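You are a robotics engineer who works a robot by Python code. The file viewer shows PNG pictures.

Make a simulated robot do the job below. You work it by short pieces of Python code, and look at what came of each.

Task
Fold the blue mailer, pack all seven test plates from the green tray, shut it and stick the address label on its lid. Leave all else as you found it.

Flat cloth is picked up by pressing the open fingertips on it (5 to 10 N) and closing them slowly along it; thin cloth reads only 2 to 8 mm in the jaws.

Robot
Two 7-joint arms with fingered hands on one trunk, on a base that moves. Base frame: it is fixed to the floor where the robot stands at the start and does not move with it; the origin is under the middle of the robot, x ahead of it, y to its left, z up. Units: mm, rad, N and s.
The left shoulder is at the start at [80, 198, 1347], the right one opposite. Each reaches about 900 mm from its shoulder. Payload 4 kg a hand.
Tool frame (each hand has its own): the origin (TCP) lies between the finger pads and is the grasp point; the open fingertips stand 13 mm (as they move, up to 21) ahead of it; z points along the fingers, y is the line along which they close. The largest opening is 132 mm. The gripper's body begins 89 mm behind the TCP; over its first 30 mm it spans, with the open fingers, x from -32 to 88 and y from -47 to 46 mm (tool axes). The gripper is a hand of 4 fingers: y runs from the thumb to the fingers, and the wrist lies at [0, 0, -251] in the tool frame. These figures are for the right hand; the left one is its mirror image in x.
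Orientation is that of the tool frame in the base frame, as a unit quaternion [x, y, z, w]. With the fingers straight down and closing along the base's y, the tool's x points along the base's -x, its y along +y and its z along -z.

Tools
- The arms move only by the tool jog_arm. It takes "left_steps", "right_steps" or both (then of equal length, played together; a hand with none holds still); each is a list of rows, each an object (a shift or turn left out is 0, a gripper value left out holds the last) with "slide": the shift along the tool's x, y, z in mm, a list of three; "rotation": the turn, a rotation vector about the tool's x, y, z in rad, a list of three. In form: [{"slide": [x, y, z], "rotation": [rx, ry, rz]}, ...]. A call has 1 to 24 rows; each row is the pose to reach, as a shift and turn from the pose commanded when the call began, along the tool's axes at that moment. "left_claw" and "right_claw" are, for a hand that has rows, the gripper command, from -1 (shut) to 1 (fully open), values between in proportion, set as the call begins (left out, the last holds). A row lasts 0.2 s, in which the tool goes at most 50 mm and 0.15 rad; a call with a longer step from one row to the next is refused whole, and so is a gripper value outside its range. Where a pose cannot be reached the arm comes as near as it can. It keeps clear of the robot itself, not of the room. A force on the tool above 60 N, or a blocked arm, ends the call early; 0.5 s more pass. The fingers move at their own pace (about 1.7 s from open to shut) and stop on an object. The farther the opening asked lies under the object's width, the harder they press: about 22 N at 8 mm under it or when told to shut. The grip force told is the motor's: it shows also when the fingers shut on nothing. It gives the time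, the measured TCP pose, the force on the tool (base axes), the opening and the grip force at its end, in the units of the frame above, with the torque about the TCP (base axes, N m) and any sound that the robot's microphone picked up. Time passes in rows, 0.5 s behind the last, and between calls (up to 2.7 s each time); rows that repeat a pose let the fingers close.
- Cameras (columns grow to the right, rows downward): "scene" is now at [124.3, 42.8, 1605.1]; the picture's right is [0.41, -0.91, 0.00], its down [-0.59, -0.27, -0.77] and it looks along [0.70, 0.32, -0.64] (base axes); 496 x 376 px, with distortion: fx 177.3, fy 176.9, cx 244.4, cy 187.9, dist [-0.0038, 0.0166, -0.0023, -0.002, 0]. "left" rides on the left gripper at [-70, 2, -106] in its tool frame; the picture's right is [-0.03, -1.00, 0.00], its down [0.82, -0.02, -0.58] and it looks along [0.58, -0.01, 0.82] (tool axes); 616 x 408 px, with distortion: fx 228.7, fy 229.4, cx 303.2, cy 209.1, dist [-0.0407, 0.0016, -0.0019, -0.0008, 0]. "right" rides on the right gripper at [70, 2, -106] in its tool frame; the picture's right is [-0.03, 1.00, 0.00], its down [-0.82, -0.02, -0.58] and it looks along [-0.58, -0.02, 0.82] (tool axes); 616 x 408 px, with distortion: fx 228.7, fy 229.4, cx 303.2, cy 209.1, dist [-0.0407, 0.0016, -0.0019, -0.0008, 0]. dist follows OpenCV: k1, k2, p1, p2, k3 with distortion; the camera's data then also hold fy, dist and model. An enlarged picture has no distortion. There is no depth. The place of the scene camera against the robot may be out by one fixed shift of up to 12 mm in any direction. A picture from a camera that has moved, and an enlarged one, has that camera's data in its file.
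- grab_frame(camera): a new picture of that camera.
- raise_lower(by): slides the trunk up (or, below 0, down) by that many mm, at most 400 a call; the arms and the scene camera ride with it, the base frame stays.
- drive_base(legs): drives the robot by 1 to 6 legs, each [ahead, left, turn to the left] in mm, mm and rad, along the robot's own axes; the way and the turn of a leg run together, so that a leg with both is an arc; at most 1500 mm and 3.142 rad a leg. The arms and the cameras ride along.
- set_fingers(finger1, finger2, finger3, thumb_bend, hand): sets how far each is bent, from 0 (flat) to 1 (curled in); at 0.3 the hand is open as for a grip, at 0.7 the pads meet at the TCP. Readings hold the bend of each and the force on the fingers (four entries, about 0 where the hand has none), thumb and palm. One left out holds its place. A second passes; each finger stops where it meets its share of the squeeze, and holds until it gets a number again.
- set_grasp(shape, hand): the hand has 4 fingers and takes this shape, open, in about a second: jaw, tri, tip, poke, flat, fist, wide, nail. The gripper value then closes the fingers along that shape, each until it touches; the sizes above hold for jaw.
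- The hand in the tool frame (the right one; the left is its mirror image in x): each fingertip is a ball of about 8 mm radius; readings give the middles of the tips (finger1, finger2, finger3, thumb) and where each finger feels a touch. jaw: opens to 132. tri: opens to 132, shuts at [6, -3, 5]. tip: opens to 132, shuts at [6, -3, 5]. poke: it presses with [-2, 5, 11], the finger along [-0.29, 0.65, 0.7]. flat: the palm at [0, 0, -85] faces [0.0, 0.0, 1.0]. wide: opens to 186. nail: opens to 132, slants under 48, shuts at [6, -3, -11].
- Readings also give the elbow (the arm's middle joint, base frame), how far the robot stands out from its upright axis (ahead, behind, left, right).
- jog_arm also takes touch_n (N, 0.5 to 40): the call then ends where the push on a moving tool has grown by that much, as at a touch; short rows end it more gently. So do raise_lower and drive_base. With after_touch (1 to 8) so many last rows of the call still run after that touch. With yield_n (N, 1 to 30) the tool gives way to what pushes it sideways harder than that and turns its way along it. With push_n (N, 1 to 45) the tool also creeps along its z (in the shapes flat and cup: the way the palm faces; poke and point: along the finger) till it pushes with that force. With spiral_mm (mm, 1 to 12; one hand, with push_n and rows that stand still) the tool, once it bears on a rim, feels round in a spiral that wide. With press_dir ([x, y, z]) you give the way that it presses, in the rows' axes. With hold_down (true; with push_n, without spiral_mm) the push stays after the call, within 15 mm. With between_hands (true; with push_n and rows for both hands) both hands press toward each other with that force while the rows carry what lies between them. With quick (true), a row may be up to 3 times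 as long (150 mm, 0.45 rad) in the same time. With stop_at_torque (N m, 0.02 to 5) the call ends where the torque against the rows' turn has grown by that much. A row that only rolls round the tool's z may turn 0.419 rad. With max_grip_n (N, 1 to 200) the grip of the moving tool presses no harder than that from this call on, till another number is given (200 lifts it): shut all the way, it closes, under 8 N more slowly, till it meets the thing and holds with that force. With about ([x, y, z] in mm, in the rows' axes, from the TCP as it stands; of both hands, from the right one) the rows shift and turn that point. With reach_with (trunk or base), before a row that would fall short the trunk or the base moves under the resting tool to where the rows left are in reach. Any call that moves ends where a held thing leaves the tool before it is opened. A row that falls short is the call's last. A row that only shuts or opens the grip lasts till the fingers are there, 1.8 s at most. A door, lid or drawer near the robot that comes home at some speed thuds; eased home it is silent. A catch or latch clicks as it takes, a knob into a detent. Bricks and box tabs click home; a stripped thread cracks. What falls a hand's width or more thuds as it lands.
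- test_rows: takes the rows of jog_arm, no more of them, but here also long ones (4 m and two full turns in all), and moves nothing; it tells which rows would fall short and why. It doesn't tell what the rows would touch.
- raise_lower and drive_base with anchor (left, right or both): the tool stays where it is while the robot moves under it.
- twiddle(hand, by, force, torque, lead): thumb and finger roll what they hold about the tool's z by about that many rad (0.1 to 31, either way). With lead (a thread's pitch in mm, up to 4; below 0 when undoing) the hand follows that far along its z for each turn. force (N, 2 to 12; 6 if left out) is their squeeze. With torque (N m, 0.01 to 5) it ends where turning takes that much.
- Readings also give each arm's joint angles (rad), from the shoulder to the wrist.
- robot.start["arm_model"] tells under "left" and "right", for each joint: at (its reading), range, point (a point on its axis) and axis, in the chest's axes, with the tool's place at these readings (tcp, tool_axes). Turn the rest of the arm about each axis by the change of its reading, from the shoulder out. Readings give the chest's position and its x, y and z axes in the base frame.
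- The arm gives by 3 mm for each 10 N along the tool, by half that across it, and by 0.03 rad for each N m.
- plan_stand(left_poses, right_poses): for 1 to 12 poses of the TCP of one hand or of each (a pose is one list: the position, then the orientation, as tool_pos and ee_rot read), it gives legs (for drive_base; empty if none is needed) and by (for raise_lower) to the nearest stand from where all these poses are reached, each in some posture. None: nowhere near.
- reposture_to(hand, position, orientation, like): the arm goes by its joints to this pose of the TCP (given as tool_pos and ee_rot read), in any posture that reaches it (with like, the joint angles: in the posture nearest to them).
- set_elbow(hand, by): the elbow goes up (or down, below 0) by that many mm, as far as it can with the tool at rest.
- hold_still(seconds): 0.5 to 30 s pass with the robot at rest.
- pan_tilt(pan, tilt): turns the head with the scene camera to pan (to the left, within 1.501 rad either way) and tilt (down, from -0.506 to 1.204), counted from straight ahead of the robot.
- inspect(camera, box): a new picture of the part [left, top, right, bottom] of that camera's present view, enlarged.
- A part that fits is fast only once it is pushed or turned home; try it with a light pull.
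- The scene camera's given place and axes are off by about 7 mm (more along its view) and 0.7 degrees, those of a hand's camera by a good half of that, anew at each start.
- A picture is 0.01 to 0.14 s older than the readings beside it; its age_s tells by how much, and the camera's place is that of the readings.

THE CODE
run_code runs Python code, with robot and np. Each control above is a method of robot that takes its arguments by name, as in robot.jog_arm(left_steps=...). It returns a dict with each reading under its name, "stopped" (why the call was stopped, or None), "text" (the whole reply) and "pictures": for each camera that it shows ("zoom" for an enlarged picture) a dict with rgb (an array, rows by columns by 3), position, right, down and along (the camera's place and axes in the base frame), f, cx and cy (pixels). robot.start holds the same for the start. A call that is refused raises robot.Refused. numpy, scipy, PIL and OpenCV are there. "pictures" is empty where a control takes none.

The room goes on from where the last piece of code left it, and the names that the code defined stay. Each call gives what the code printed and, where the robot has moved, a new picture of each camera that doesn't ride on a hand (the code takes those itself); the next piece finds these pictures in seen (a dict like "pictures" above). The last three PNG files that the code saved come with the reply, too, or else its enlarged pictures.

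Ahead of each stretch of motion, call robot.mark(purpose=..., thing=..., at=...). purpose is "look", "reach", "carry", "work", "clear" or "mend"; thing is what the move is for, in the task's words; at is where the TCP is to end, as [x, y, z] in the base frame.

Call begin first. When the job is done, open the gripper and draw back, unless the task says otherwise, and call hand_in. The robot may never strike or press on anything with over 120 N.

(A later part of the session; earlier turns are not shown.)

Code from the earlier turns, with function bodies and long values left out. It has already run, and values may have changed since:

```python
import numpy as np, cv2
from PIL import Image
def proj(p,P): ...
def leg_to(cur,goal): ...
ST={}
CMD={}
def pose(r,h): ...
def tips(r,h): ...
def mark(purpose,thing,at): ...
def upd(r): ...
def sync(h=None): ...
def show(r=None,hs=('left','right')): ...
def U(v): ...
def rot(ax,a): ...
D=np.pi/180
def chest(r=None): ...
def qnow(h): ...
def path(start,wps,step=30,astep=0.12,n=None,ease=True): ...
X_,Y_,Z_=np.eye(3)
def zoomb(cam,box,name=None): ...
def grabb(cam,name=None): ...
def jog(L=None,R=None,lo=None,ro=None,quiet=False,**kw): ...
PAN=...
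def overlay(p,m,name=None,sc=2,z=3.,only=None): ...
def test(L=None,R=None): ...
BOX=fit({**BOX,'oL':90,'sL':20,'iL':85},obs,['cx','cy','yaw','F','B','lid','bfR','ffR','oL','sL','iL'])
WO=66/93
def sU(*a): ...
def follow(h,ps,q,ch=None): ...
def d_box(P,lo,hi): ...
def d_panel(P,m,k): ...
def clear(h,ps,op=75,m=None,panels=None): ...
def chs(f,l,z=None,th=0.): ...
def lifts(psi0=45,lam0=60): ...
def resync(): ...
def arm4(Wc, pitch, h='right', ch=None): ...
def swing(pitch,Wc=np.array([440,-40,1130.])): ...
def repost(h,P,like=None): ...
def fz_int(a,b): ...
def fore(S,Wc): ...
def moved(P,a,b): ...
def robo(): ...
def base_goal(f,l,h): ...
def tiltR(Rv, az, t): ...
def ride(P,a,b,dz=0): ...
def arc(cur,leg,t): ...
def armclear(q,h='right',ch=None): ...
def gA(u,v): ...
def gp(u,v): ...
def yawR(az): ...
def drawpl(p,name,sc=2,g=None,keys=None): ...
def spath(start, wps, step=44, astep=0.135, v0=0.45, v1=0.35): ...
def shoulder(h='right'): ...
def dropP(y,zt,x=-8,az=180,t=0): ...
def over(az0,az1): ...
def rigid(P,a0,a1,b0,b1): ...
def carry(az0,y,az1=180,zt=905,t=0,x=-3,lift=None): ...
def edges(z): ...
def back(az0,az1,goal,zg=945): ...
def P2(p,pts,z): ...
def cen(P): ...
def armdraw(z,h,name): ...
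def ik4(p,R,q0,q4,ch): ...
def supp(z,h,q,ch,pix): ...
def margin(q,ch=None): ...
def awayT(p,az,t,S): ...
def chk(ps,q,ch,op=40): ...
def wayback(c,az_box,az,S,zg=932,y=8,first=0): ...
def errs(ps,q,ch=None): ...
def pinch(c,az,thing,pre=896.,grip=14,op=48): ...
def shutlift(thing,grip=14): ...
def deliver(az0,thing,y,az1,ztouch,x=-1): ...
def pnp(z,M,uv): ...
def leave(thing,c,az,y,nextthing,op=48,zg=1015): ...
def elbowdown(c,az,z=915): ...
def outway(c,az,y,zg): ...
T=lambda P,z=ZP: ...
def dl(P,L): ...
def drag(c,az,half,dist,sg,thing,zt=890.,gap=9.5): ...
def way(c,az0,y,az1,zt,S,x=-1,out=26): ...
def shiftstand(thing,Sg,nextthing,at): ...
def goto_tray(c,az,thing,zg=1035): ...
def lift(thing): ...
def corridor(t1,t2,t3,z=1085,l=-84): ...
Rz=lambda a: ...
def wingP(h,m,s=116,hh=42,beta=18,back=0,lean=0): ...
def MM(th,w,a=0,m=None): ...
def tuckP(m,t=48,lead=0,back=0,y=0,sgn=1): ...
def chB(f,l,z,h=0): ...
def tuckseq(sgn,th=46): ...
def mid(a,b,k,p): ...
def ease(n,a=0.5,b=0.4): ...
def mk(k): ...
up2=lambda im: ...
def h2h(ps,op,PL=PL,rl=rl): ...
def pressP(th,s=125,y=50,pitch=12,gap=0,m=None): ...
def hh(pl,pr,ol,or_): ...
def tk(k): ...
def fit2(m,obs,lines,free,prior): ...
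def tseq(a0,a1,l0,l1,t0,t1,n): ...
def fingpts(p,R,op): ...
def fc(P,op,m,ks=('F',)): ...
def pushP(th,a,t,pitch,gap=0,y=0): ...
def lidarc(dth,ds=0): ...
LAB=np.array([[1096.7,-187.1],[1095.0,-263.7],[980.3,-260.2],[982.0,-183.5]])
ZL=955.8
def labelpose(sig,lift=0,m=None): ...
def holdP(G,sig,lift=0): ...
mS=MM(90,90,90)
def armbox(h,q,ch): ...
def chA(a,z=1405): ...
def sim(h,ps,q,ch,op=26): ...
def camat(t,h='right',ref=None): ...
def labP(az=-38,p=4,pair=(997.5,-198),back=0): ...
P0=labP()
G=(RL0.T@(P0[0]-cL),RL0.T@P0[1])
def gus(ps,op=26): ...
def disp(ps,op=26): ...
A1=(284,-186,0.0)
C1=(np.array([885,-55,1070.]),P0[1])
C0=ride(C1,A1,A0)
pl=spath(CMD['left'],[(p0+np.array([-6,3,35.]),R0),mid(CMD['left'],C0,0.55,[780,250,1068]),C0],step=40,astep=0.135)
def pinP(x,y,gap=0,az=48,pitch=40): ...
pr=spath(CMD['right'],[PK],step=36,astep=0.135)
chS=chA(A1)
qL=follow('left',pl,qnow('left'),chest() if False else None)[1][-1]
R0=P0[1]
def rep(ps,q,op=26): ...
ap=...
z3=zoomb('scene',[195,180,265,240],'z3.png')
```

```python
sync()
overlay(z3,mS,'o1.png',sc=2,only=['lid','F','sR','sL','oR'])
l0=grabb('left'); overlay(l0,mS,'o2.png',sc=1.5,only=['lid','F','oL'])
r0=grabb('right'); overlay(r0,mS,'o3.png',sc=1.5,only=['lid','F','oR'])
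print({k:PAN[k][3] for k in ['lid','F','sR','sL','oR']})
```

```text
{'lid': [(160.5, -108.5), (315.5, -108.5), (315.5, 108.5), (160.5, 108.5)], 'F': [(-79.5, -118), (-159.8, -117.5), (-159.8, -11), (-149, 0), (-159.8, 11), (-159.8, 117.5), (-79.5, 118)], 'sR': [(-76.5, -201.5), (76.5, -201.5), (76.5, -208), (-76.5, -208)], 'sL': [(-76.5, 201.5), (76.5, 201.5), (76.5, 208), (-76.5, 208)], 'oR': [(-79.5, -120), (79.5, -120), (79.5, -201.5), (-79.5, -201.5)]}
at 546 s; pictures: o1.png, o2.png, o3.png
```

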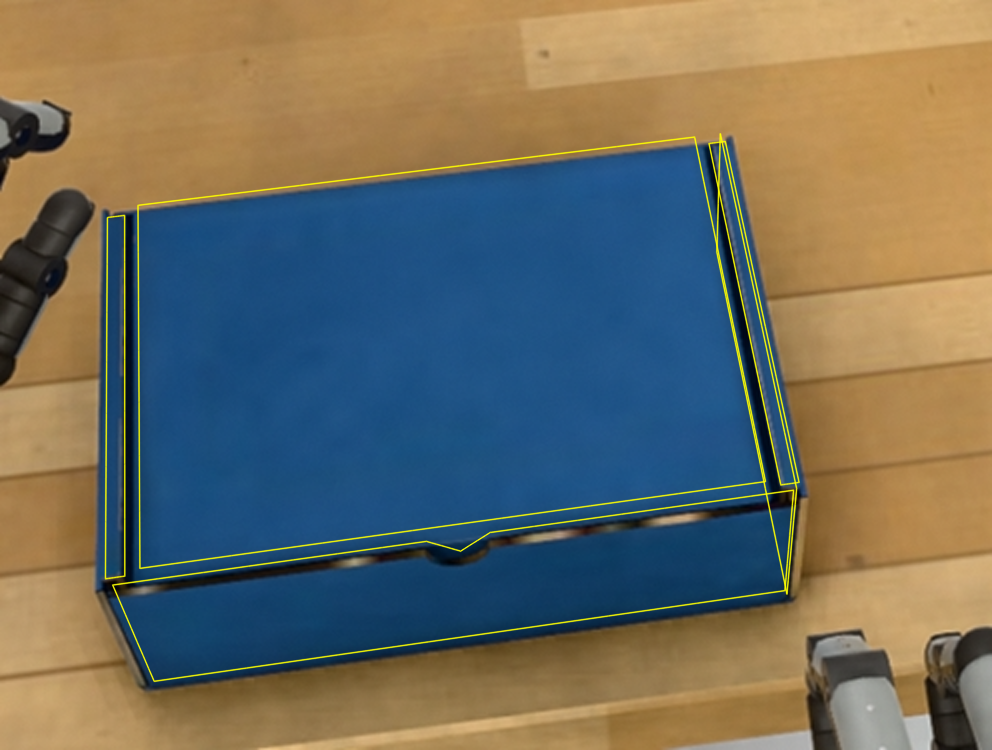

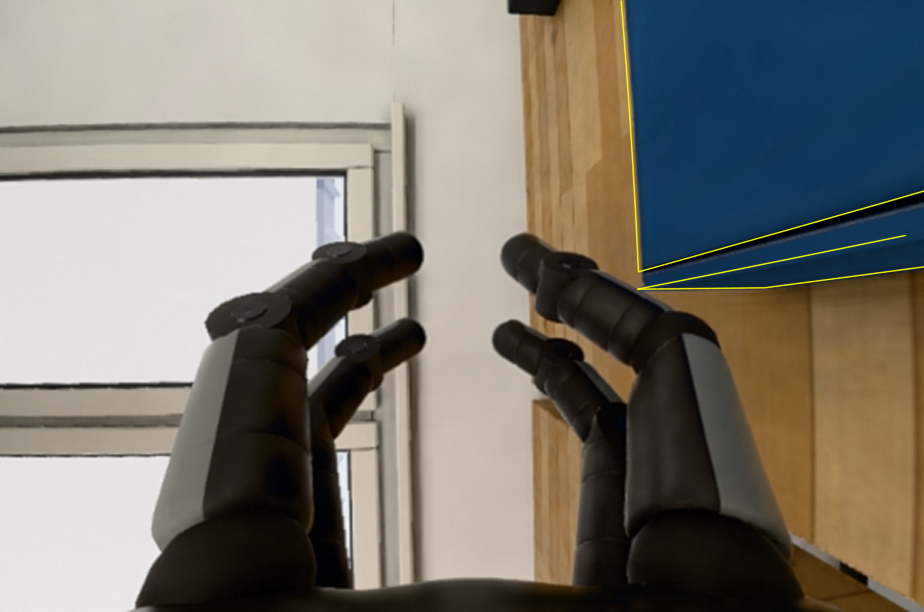

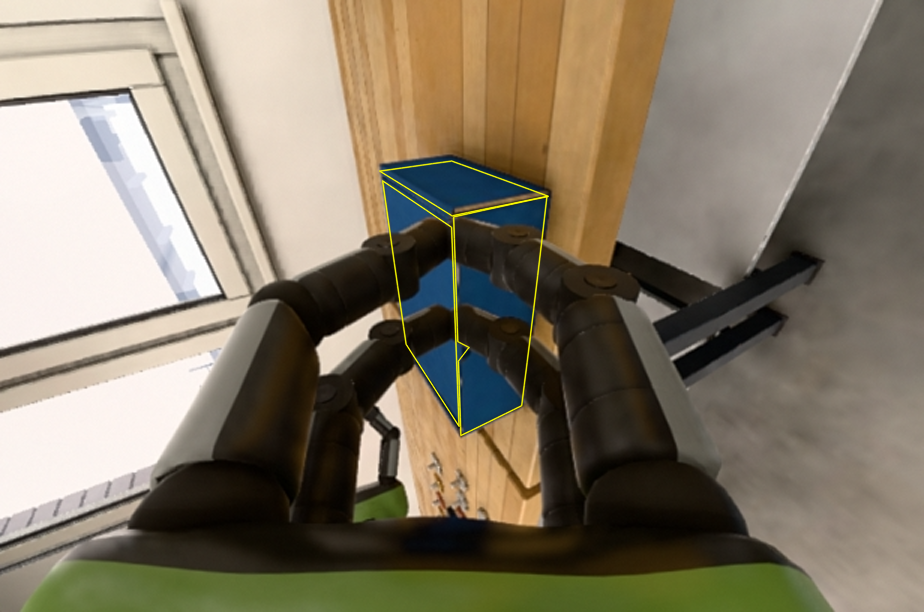

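```python
BOX['cx']=744.0; BOX['cy']=162.6; mS=MM(90,90,90); print(mS['cx'])
mark('reach','address label',P0[0])
leg=leg_to(ST['robot x, y, heading'],base_goal(*A1)); print(leg)
upd(robot.drive_base(legs=[leg])); sync(); show(); print(robo())
l1=grabb('left','l1.png')
```

```text
744.0
[110.91042116815673, -343.00242918308686, -0.01100000000000012]
t 548.2 stopped: None
left p [ 880.2  -42.4 1068.3] z [ 0.79 -0.61 -0.07] y [ 0.06 -0.04  1.  ] F [-0.2  0.4  0.3] open 25.3 grip 0.0 ff [0.0, 0.1, 0.1, 0.0, 0.0, 0.0]
right p [ 674.7 -302.7 1016. ] z [ 0.88 -0.   -0.47] y [-0.47  0.   -0.88] F [-0.1  0.   1.1] open 0.0 grip 14.4 ff [0.0, 0.0, 0.1, 0.0, 0.0, 0.0]
  | stops so far: 1
(np.float64(281.345016799969), np.float64(-179.37489100157015), 0.0020000000000000018)
at 548 s; pictures: scene, l1.png
```

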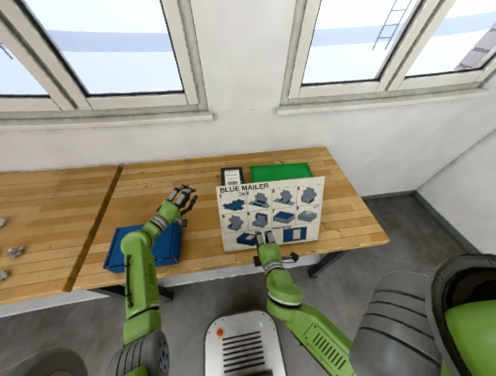

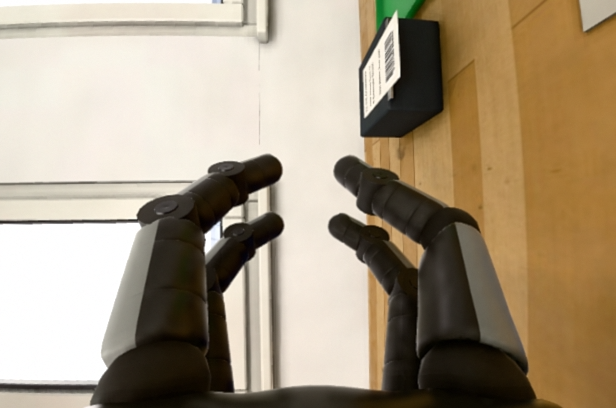

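```python
zl=zoomb('left',[335,0,455,140],'zl.png')
print(zl['rgb'].shape, LAB)
L3=np.array([np.r_[c[:2],ZL] for c in LAB])
def ovl(p,P,name,sc=2,col=(255,0,0)):
    im=cv2.resize(p['rgb'],None,fx=sc,fy=sc,interpolation=cv2.INTER_CUBIC)
    uv=(proj(p,P)+0.5)*sc-0.5
    for u in uv: cv2.circle(im,tuple(u.round().astype(int).tolist()),3,col,1,cv2.LINE_AA)
    Image.fromarray(im).save(name); return uv
print(ovl(zl,L3,'zl2.png'))
zs=zoomb('scene',[212,158,256,192]); print(ovl(zs,L3,'zs2.png'))
```

```text
(411, 616, 3) [[1096.7 -187.1]
 [1095.  -263.7]
 [ 980.3 -260.2]
 [ 982.  -183.5]]
[[428.28950718 702.89104216]
 [422.44746197 438.33640826]
 [619.43012609  77.97180123]
 [629.05294231 465.19008403]]
[[285.7068882  282.09186409]
 [593.94908727 254.66749905]
 [643.26895776 607.08516667]
 [310.26841301 639.28899845]]
at 548 s; pictures: zl.png, zl2.png, zs2.png
```

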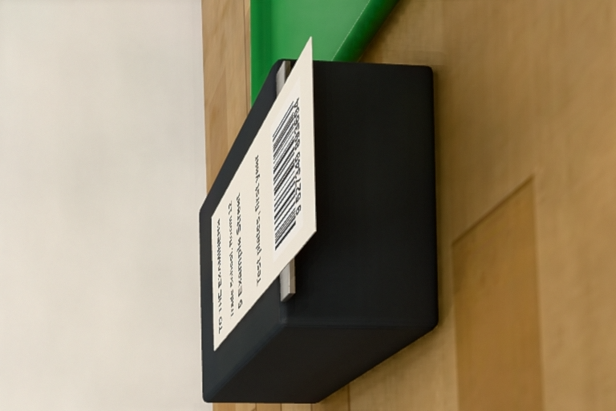

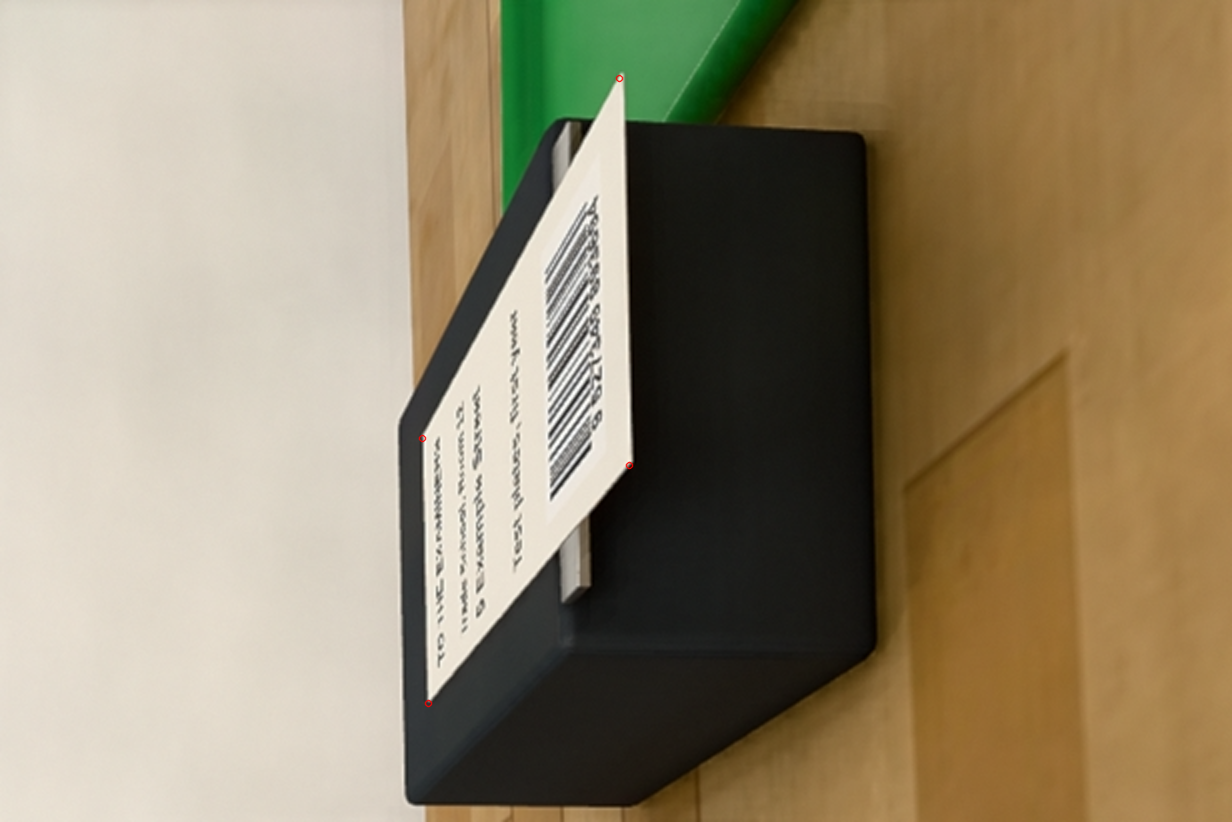

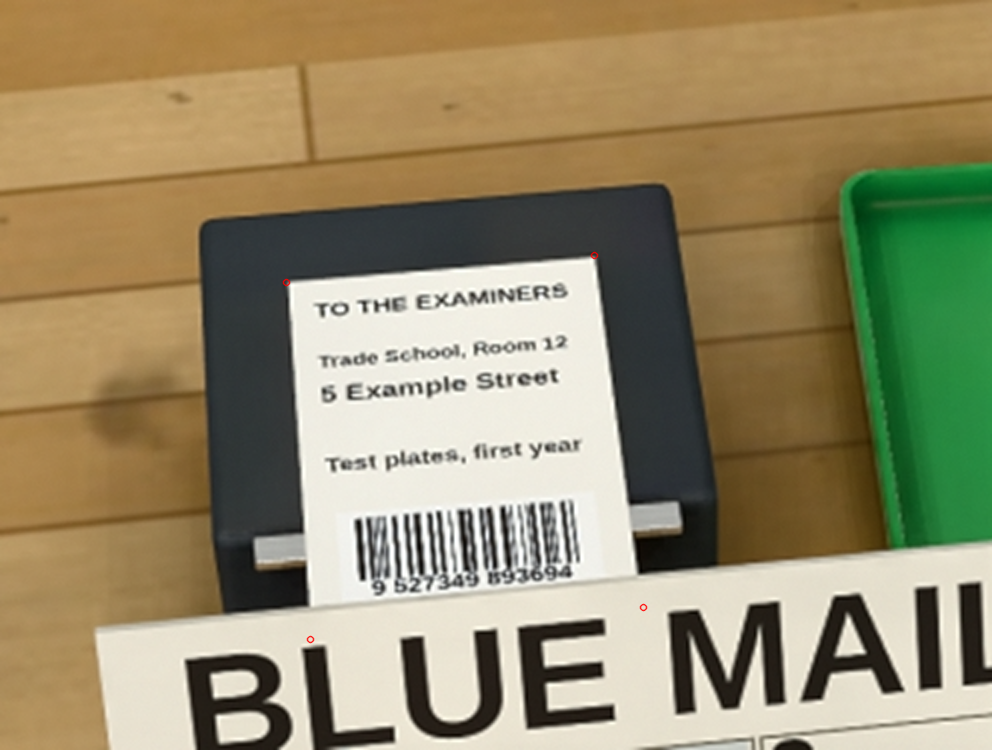

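```python
chS=chest(); print(chS[0] if isinstance(chS,tuple) else chS)
R0=P0[1]
ap=spath(CMD['left'],[(np.array(w,float),R0) for w in [(955,-140,1045),(961,-180,995),(959,-190,957)]],step=35)
q2=rep(ap,qnow('left'))
fin=path(ap[-1],[P0],step=10); rep(fin,q2)
test(ap+fin)
```

```text
[ 281.54611762 -175.8337671  1406.5       ]
left n 9 err 0.1 end [-0.14  0.14  0.29  0.82  2.12 -0.66 -1.89] q6max -0.65 q7 -1.89 -1.2 dq 0.16 arm [14 54] {'bench': (18, 8), 'card': (20, 4), 'oR': (20, 8), 'lid': (33, 8)}
   gus 39 disp 24.9 {'bench': (18, 8, 2), 'card': (20, 4, 16), 'oR': (20, 8, 22), 'lid': (33, 8, 22)}
left n 5 err 0.3 end [-0.18  0.29  0.2   0.72  2.22 -0.65 -1.99] q6max -0.65 q7 -1.99 -1.9 dq 0.04 arm [16 42] {'bench': (17, 2), 'oR': (22, 0)}
   gus 21 disp 10.2 {'bench': (17, 2, 2), 'oR': (22, 0, 22), 'lid': (35, 0, 22), 'card': (46, 4, 22)}
every row is in reach
at 548 s; pictures: scene
```

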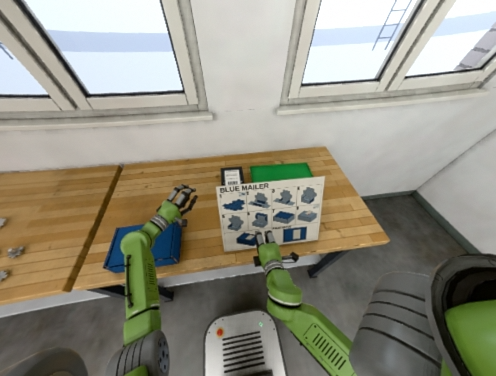

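```python
jog(L=ap)
print(qnow('left'), tips(ST,'left').round(1))
l2=grabb('left'); print(ovl(l2,L3,'l2.png'))
```

```text
t 551.0 stopped: None
left p [ 958.3 -189.8  957.4] z [ 0.79 -0.61 -0.07] y [ 0.05 -0.05  1.  ] F [-0.2  0.1  0.1] open 25.3 grip 0.1 ff [0.0, 0.0, 0.1, 0.0, 0.0, 0.1]
  | left joints allow a turn about the tool's z of: [1.222, -5.236] | stops so far: 1
[-0.15   0.131  0.272  0.869  2.1   -0.639 -1.874] [[ 952.7 -208.   977.8]
 [ 974.5 -179.2  978. ]
 [ 972.1 -177.8  936.1]
 [ 950.2 -206.9  935.7]]
[[594.82265228 433.85638887]
 [591.26214886 302.03338554]
 [603.7297761  210.44928479]
 [610.18970086 440.97530397]]
at 551 s; pictures: scene, l2.png
```

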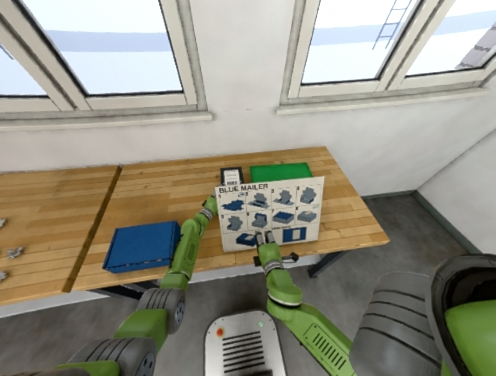

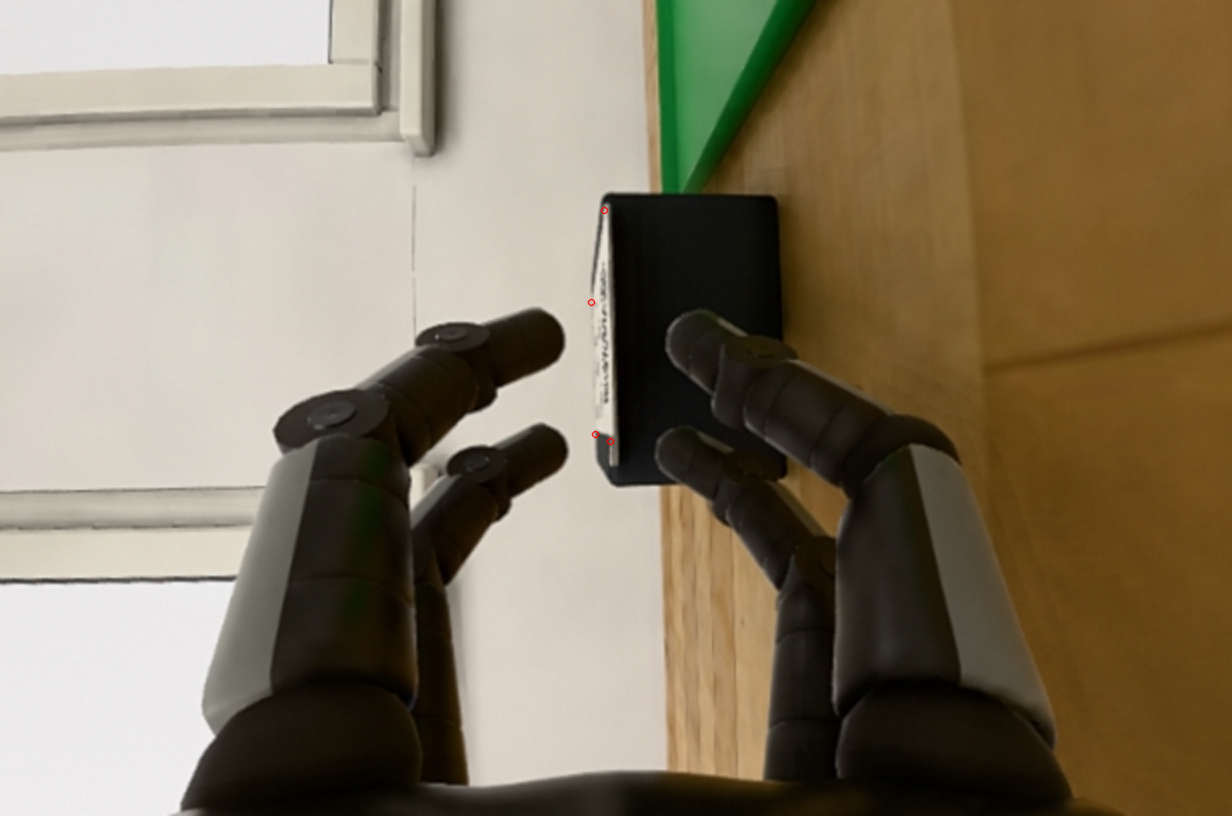

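```python
zl2=zoomb('left',[240,90,370,250]); print(ovl(zl2,np.vstack([L3,tips(ST,'left')]),'zl2.png'))
zl3=zoomb('left',[270,195,350,250]); print(ovl(zl3,np.vstack([L3,tips(ST,'left')]),'zl3.png'))
```

```text
[[575.74108303 650.98896144]
 [566.6726715  315.96201702]
 [598.56818086  80.70806429]
 [614.88215797 669.07445104]
 [418.37082441 440.32425044]
 [438.19347933 710.27598353]
 [784.03336346 711.63178276]
 [824.00290836 440.01443613]]
[[  423.53053065   322.73002038]
 [  396.94656945  -659.39824578]
 [  490.44794846 -1349.04294614]
 [  538.27221549   375.74745923]
 [  -37.79886929  -294.8315543 ]
 [   20.31105299   496.52935557]
 [ 1034.13734793   500.50386797]
 [ 1151.30768449  -295.73977196]]
at 551 s; pictures: zl2.png, zl3.png
```

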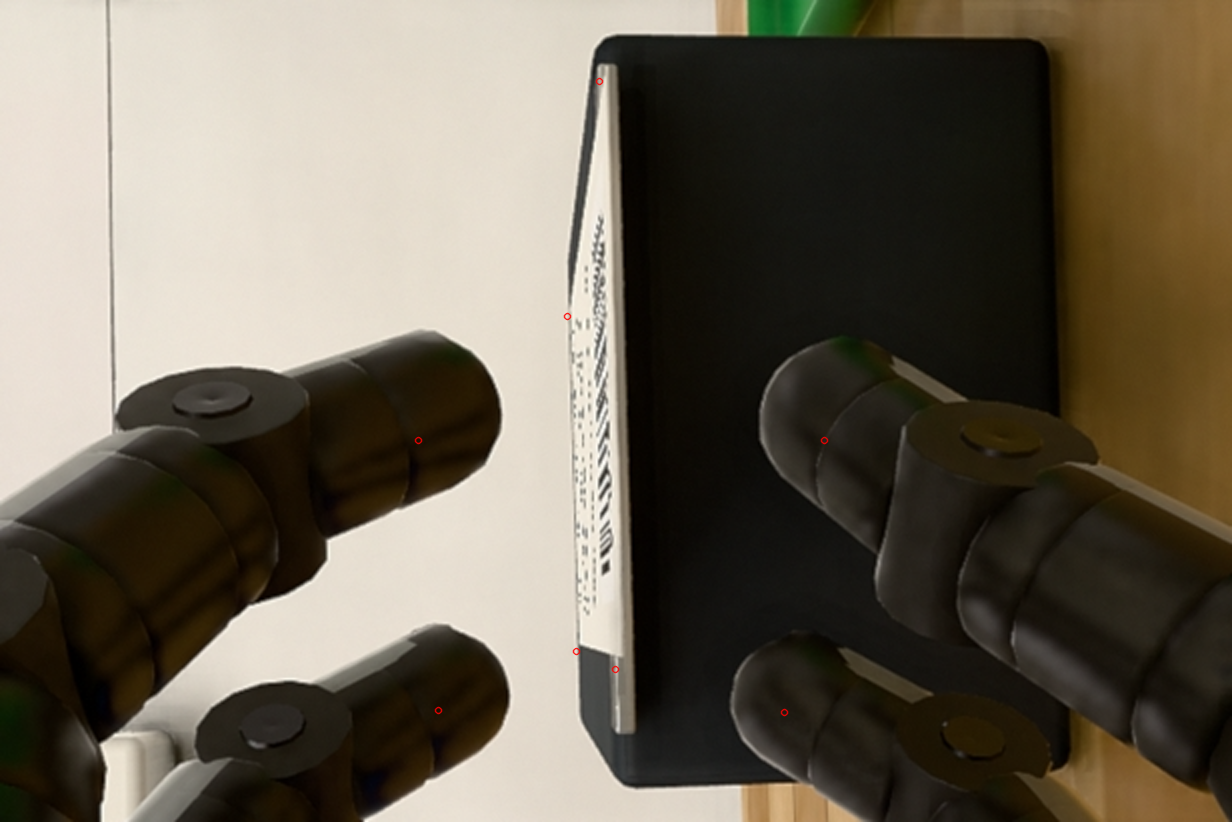

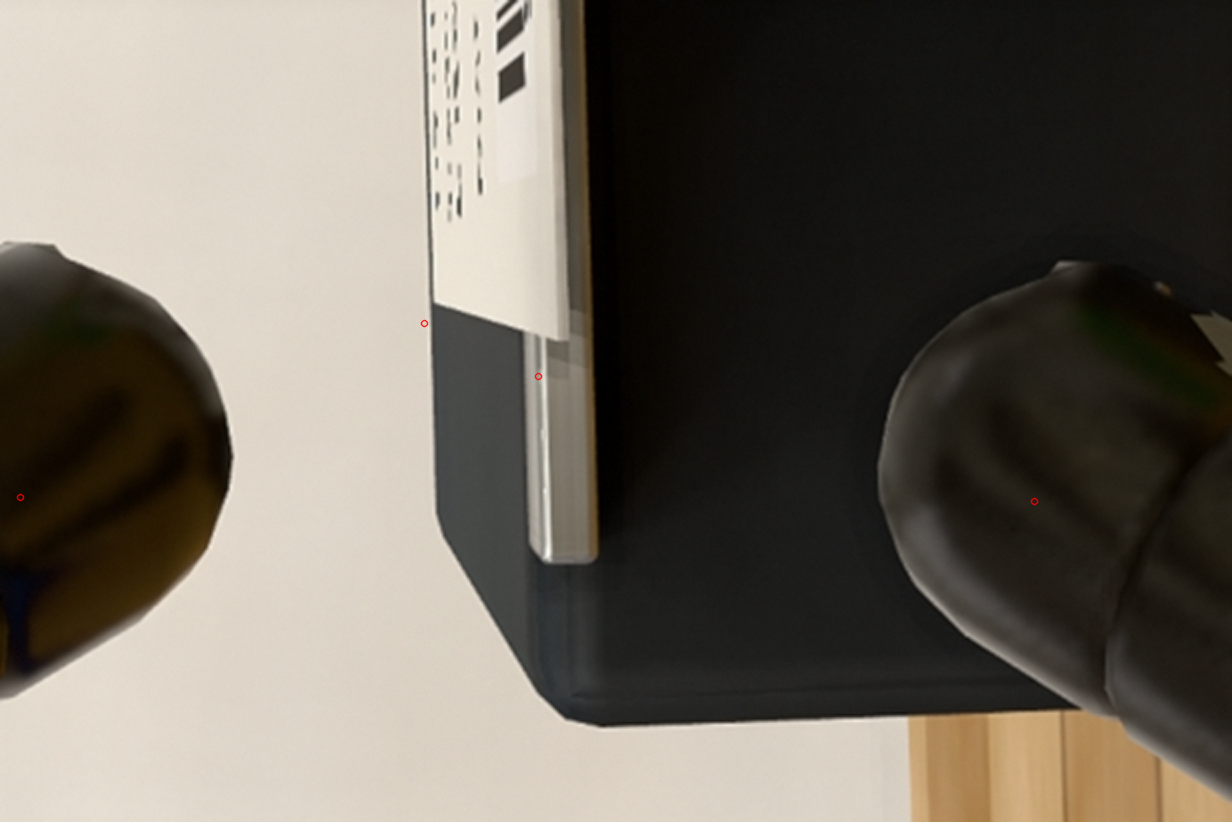

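```python
P0=labP(pair=(996.0,-197.5))
fin=path(CMD['left'],[P0],step=10)
jog(L=fin+[P0])
print(tips(ST,'left').round(1))
zl3=zoomb('left',[240,130,370,260]); print(ovl(zl3,np.vstack([L3,tips(ST,'left')]),'zl3.png'))
```

```text
t 552.2 stopped: None
left p [ 980.9 -209.8  956.6] z [ 0.79 -0.61 -0.07] y [ 0.05 -0.05  1.  ] F [ 0.  -0.7 -0.7] open 25.3 grip 0.1 ff [0.0, 0.0, 0.1, 0.0, 0.0, 0.0]
  | left joints allow a turn about the tool's z of: [1.047, -5.236] | stops so far: 1
[[ 975.3 -228.   977. ]
 [ 997.1 -199.2  977.2]
 [ 994.7 -197.8  935.3]
 [ 972.8 -226.9  934.9]]
[[573.7362248  650.66144522]
 [561.93017688 197.18626396]
 [613.3424345  -84.30703239]
 [636.27634676 774.1320528 ]
 [378.24652616 264.65303793]
 [401.69542688 599.30512287]
 [826.96884235 601.58490187]
 [877.09476163 264.88760191]]
at 552 s; pictures: scene, zl3.png
```

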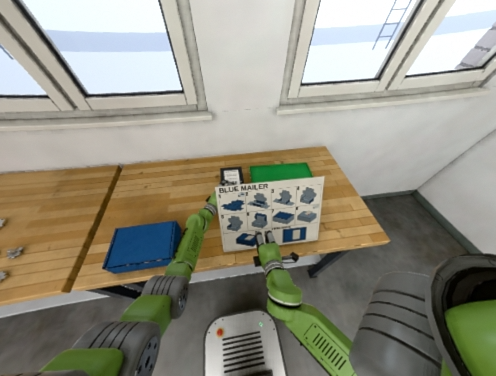

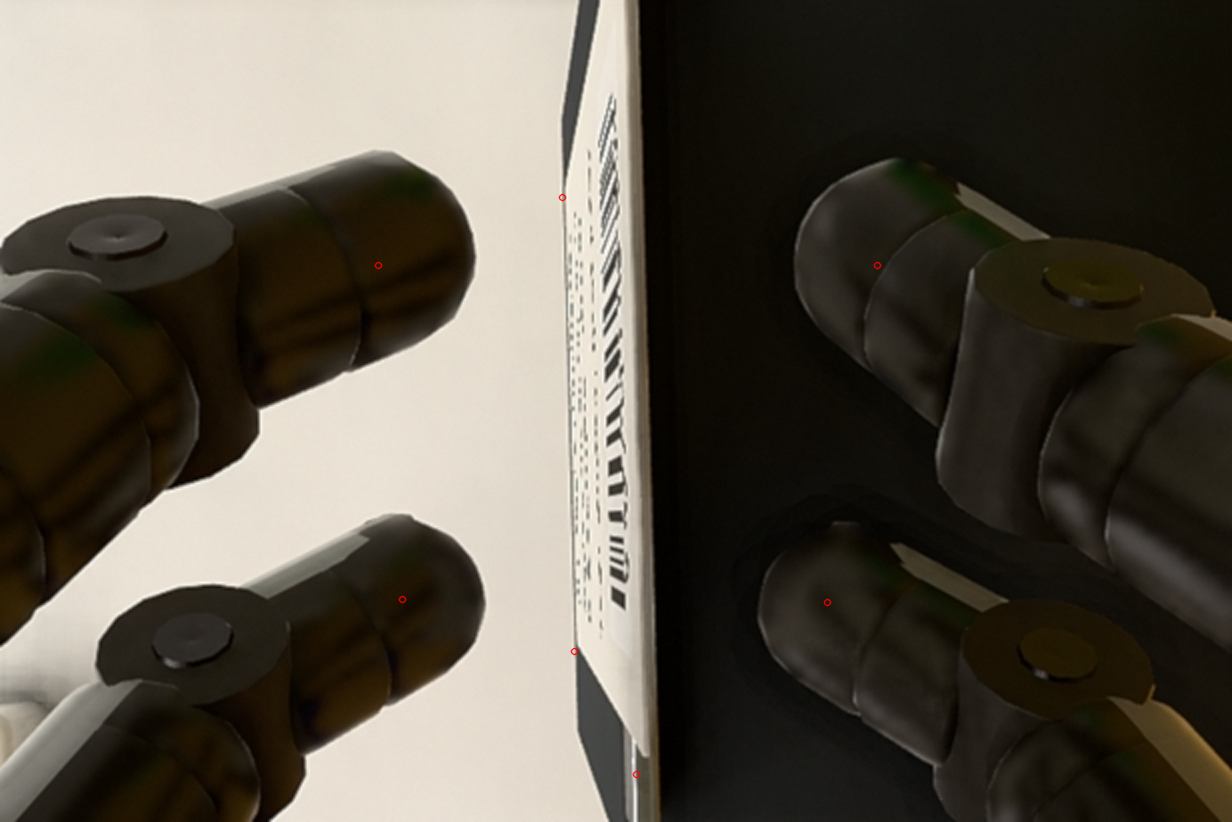

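```python
P1=(CMD['left'][0]+np.array([0,0,-0.8]),CMD['left'][1])
jog(L=[P1]*5,lo=0,max_grip_n=16)
print(tips(ST,'left').round(1))
zl3=zoomb('left',[240,100,370,260]); print(ovl(zl3,np.vstack([L3,tips(ST,'left')]),'zl3.png'))
```

```text
t 554.2 stopped: None
left p [ 980.7 -209.8  956.7] z [ 0.79 -0.61 -0.07] y [ 0.05 -0.05  1.  ] F [-0.4  0.7 -0.7] open 0.0 grip 16.4 ff [0.0, 14.0, 14.0, 0.1, 0.0, 0.1]
  | left_mean force: [0.3, -0.19, -0.01] | left_touch: [-, [17.7, 1.1, 4.7], [18.6, 0.3, 3.3], -] | right_mean force: [-0.05, -0.11, -0.05] | left joints allow a turn about the tool's z of: [1.047, -5.236] | stops so far: 1
[[ 974.4 -227.4  963.1]
 [ 995.2 -198.9  962.1]
 [ 995.8 -198.   951.7]
 [ 971.9 -226.6  953.3]]
[[582.07543944 682.74430873]
 [572.23404279 315.50011485]
 [614.05244531  87.51453067]
 [633.15170924 782.20907484]
 [557.67370052 371.37451164]
 [567.912794   639.84237993]
 [652.34926661 644.27558401]
 [653.61244642 373.01950795]]
at 554 s; pictures: scene, zl3.png
```

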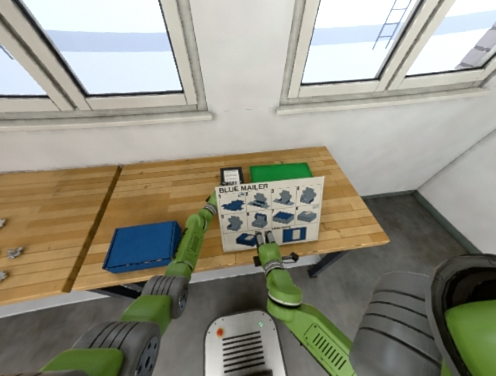

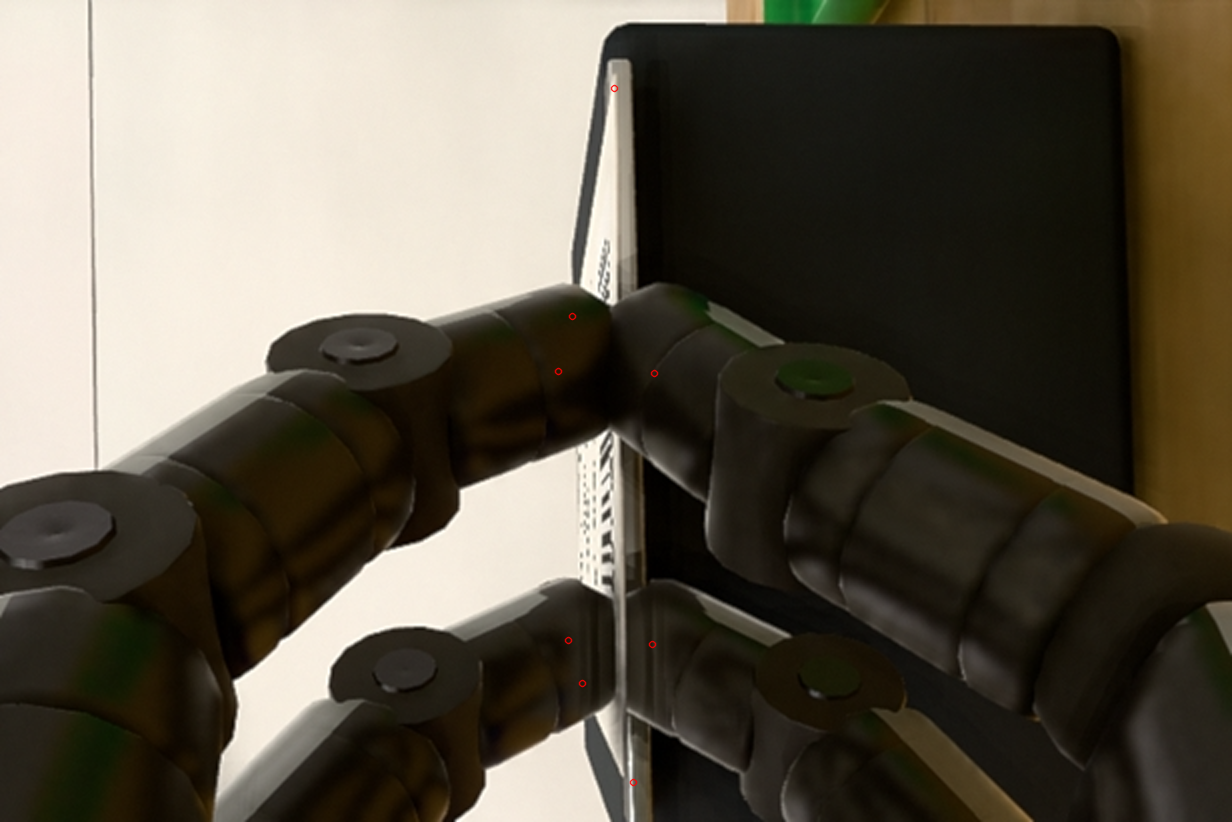

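```python
mark('carry','address label',holdP(G,22)[0])
p0=CMD['left'][0].copy()
ps=[(p0+np.array(d,float),R0) for d in [(-1,0.5,3),(-3,2,7),(-6,4,12),(-9,7,17)]]
jog(L=ps,touch_n=6)
l4=grabb('left'); print(ovl(l4,np.vstack([L3,tips(ST,'left')]),'l4.png'))
zs=zoomb('scene',[205,155,260,197],'zs.png')
```

```text
t 555.5 stopped: None
left p [ 972.1 -201.4  972.2] z [ 0.79 -0.61 -0.07] y [ 0.05 -0.05  1.  ] F [ 0.2  0.5 -0.3] open 0.0 grip 16.4 ff [0.0, 14.1, 14.0, 0.0, 0.1, 0.0]
  | left_touch: [-, [18.1, 0.9, 5.1], [17.4, -0.4, 4.5], -] | left joints allow a turn about the tool's z of: [1.222, -5.236] | stops so far: 1
[[623.76298135 449.44309989]
 [619.67484261 310.96753314]
 [656.72437427 218.57968003]
 [664.86603591 470.27880032]
 [587.51434536 342.96301958]
 [591.5863559  448.83448842]
 [624.67686771 450.53808316]
 [625.10177171 343.5362353 ]]
at 556 s; pictures: scene, l4.png, zs.png
```

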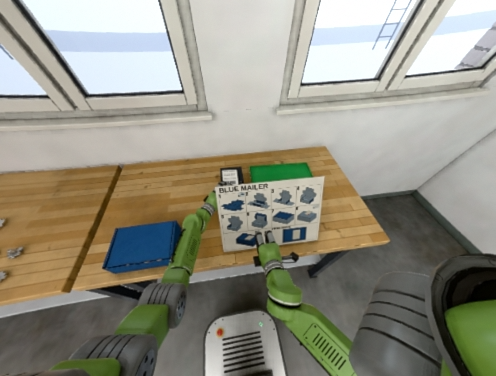

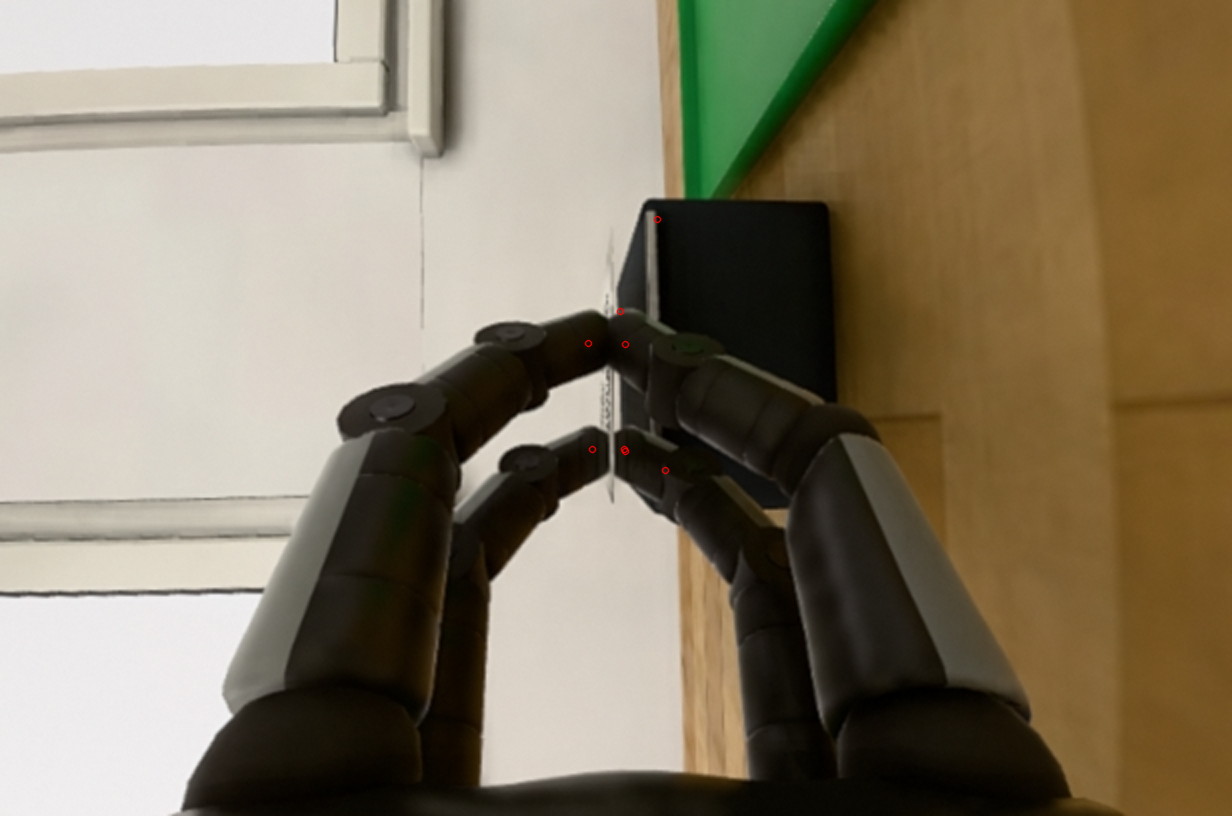

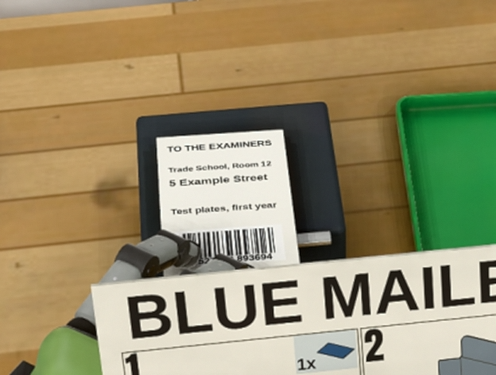

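```python
zs=zoomb('scene',[212,160,252,192]); 
# label in hand (as at the pinch)
Pg=(np.array([980.7,-209.8,956.7]),R0)
def labpts(P,Lh): return P[0]+Lh@P[1].T
LH=(L3-Pg[0])@Pg[1]
print(LH.round(1))
Pn=pose(ST,'left')
print(ovl(zs,labpts(Pn,LH),'zs.png'))
zl3=zoomb('left',[260,105,350,260]); print(ovl(zl3,np.vstack([labpts(Pn,LH),tips(ST,'left')]),'zl3.png'))
```

```text
[[ 89.3   4.5  77.3]
 [ 27.9   7.7 123. ]
 [-40.    1.2  30.7]
 [ 21.5  -2.  -15.1]]
[[264.05467908 238.39478785]
 [598.65088752 208.16302753]
 [651.91502558 589.9940225 ]
 [289.95777621 625.80288965]]
[[578.79778009 682.26046803]
 [570.4926061  302.4673166 ]
 [615.82624624  61.43057494]
 [632.30881393 778.90932543]
 [555.13930909 352.7897412 ]
 [565.87160292 631.43582713]
 [653.25140644 635.93622701]
 [654.39550033 354.27528751]]
at 556 s; pictures: zs.png, zl3.png
```

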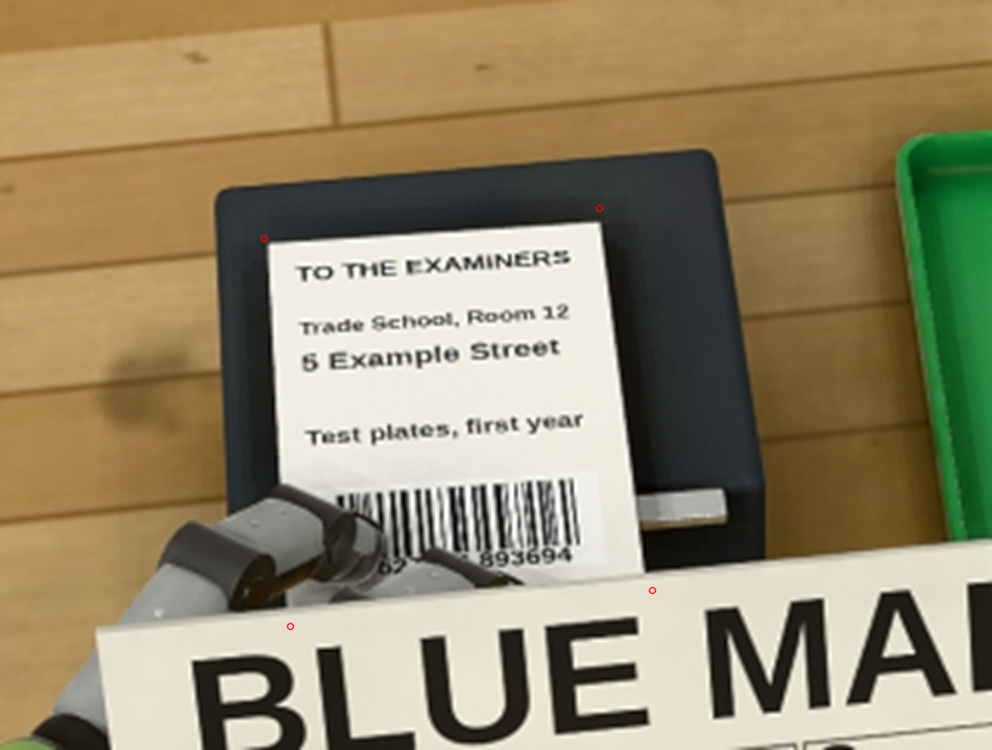

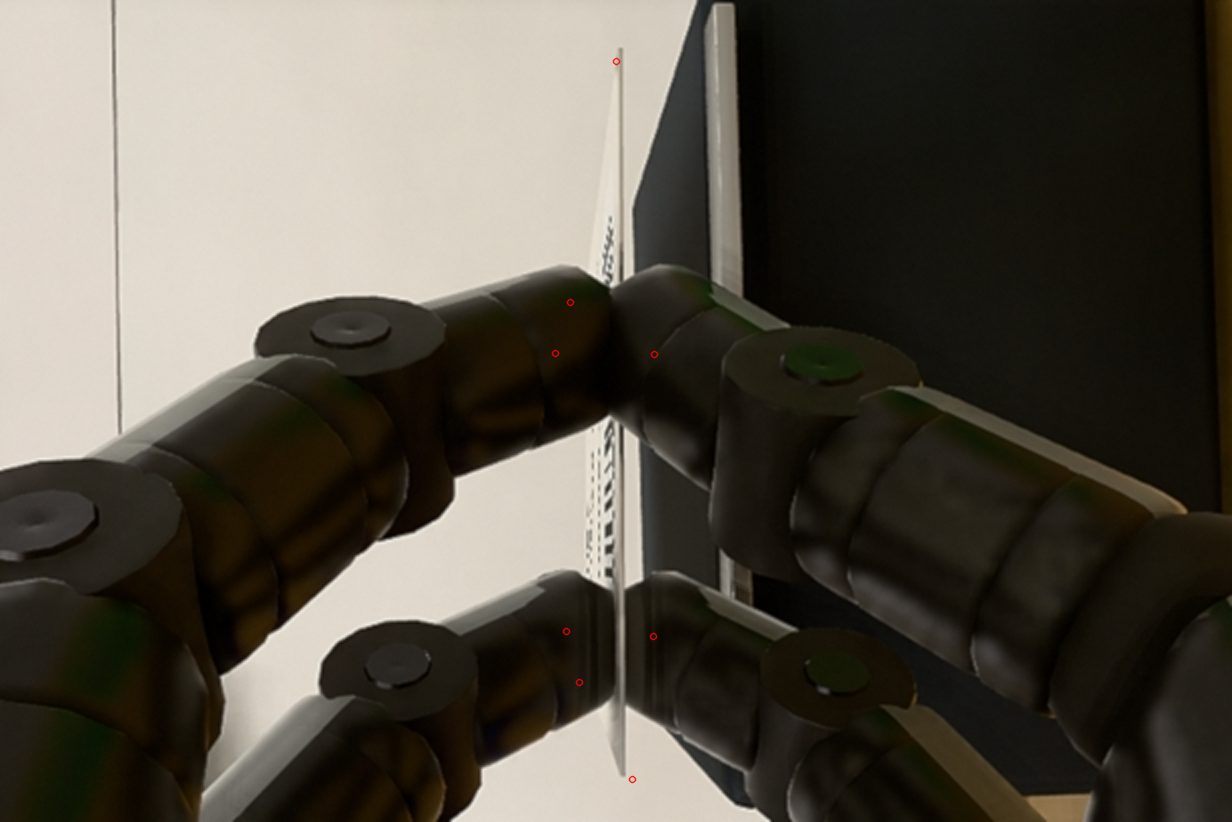

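```python
def fitlab(obs,P,x0=None):
    # label frame in the tool frame: centre, rotation; obs = (pic, corner index, uv)
    C=np.array([[58,38,0],[58,-38,0],[-58,-38,0],[-58,38,0]],float)
    c0=LH.mean(0); ex=U(LH[0]+LH[1]-LH[2]-LH[3]); ey=U(LH[0]+LH[3]-LH[1]-LH[2]); ez=U(np.cross(ex,ey)); Rl=np.column_stack([ex,np.cross(ez,ex),ez])
    return c0,Rl
c0,Rl=fitlab([],Pn)
# measured: far corners 1.7 and 4 mm lower than at the pinch
Rl=Rl@rot(Y_,1.2*D)@rot(X_,1.7*D); 
pin_l=np.array([-43.3,24.0,0]); c0=np.array([17.8,0.3,4.8])-Rl@pin_l
LC=np.array([[57.6,38.2,0],[57.6,-38.2,0],[-57.6,-38.2,0],[-57.6,38.2,0]],float)
LH2=c0+LC@Rl.T; print(LH2.round(1))
print(ovl(zs,labpts(Pn,LH2),'zs.png')); print(ovl(zl3,labpts(Pn,LH2),'zl3.png'))
G=(-Rl.T@c0,Rl.T); print(G[0].round(1))
for sig in (18,20,22,25):
    H=holdP(G,sig); print(sig,H[0].round(0),H[1][:,2].round(2),fc(H,-5,mS,('F','lid')),fc(H,8,mS,('F','lid')))
```

```text
[[ 88.9   3.7  77.7]
 [ 27.2   4.6 122.9]
 [-40.8   0.5  30. ]
 [ 20.8  -0.4 -15.1]]
[[266.86463141 240.60835791]
 [600.67114173 219.67981869]
 [653.77003247 595.87043638]
 [292.35430405 622.13552995]]
[[582.84628968 679.2929492 ]
 [585.91973811 300.06200469]
 [622.96336205  54.62943972]
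 [617.52814056 774.14632419]]
[-57.7  12.5   0.1]
18 [ 692.  155. 1000.] [ 0.76 -0.58 -0.28] [0.3, 3.5] [-1.3, 1.3]
20 [ 693.  155. 1004.] [ 0.75 -0.59 -0.31] [3.9, 6.9] [3.3, 5.4]
22 [ 695.  155. 1008.] [ 0.74 -0.59 -0.33] [7.9, 10.6] [7.3, 9.5]
25 [ 697.  155. 1013.] [ 0.72 -0.59 -0.37] [14.4, 16.7] [13.8, 15.4]
at 556 s; pictures: zs.png, zl3.png
```

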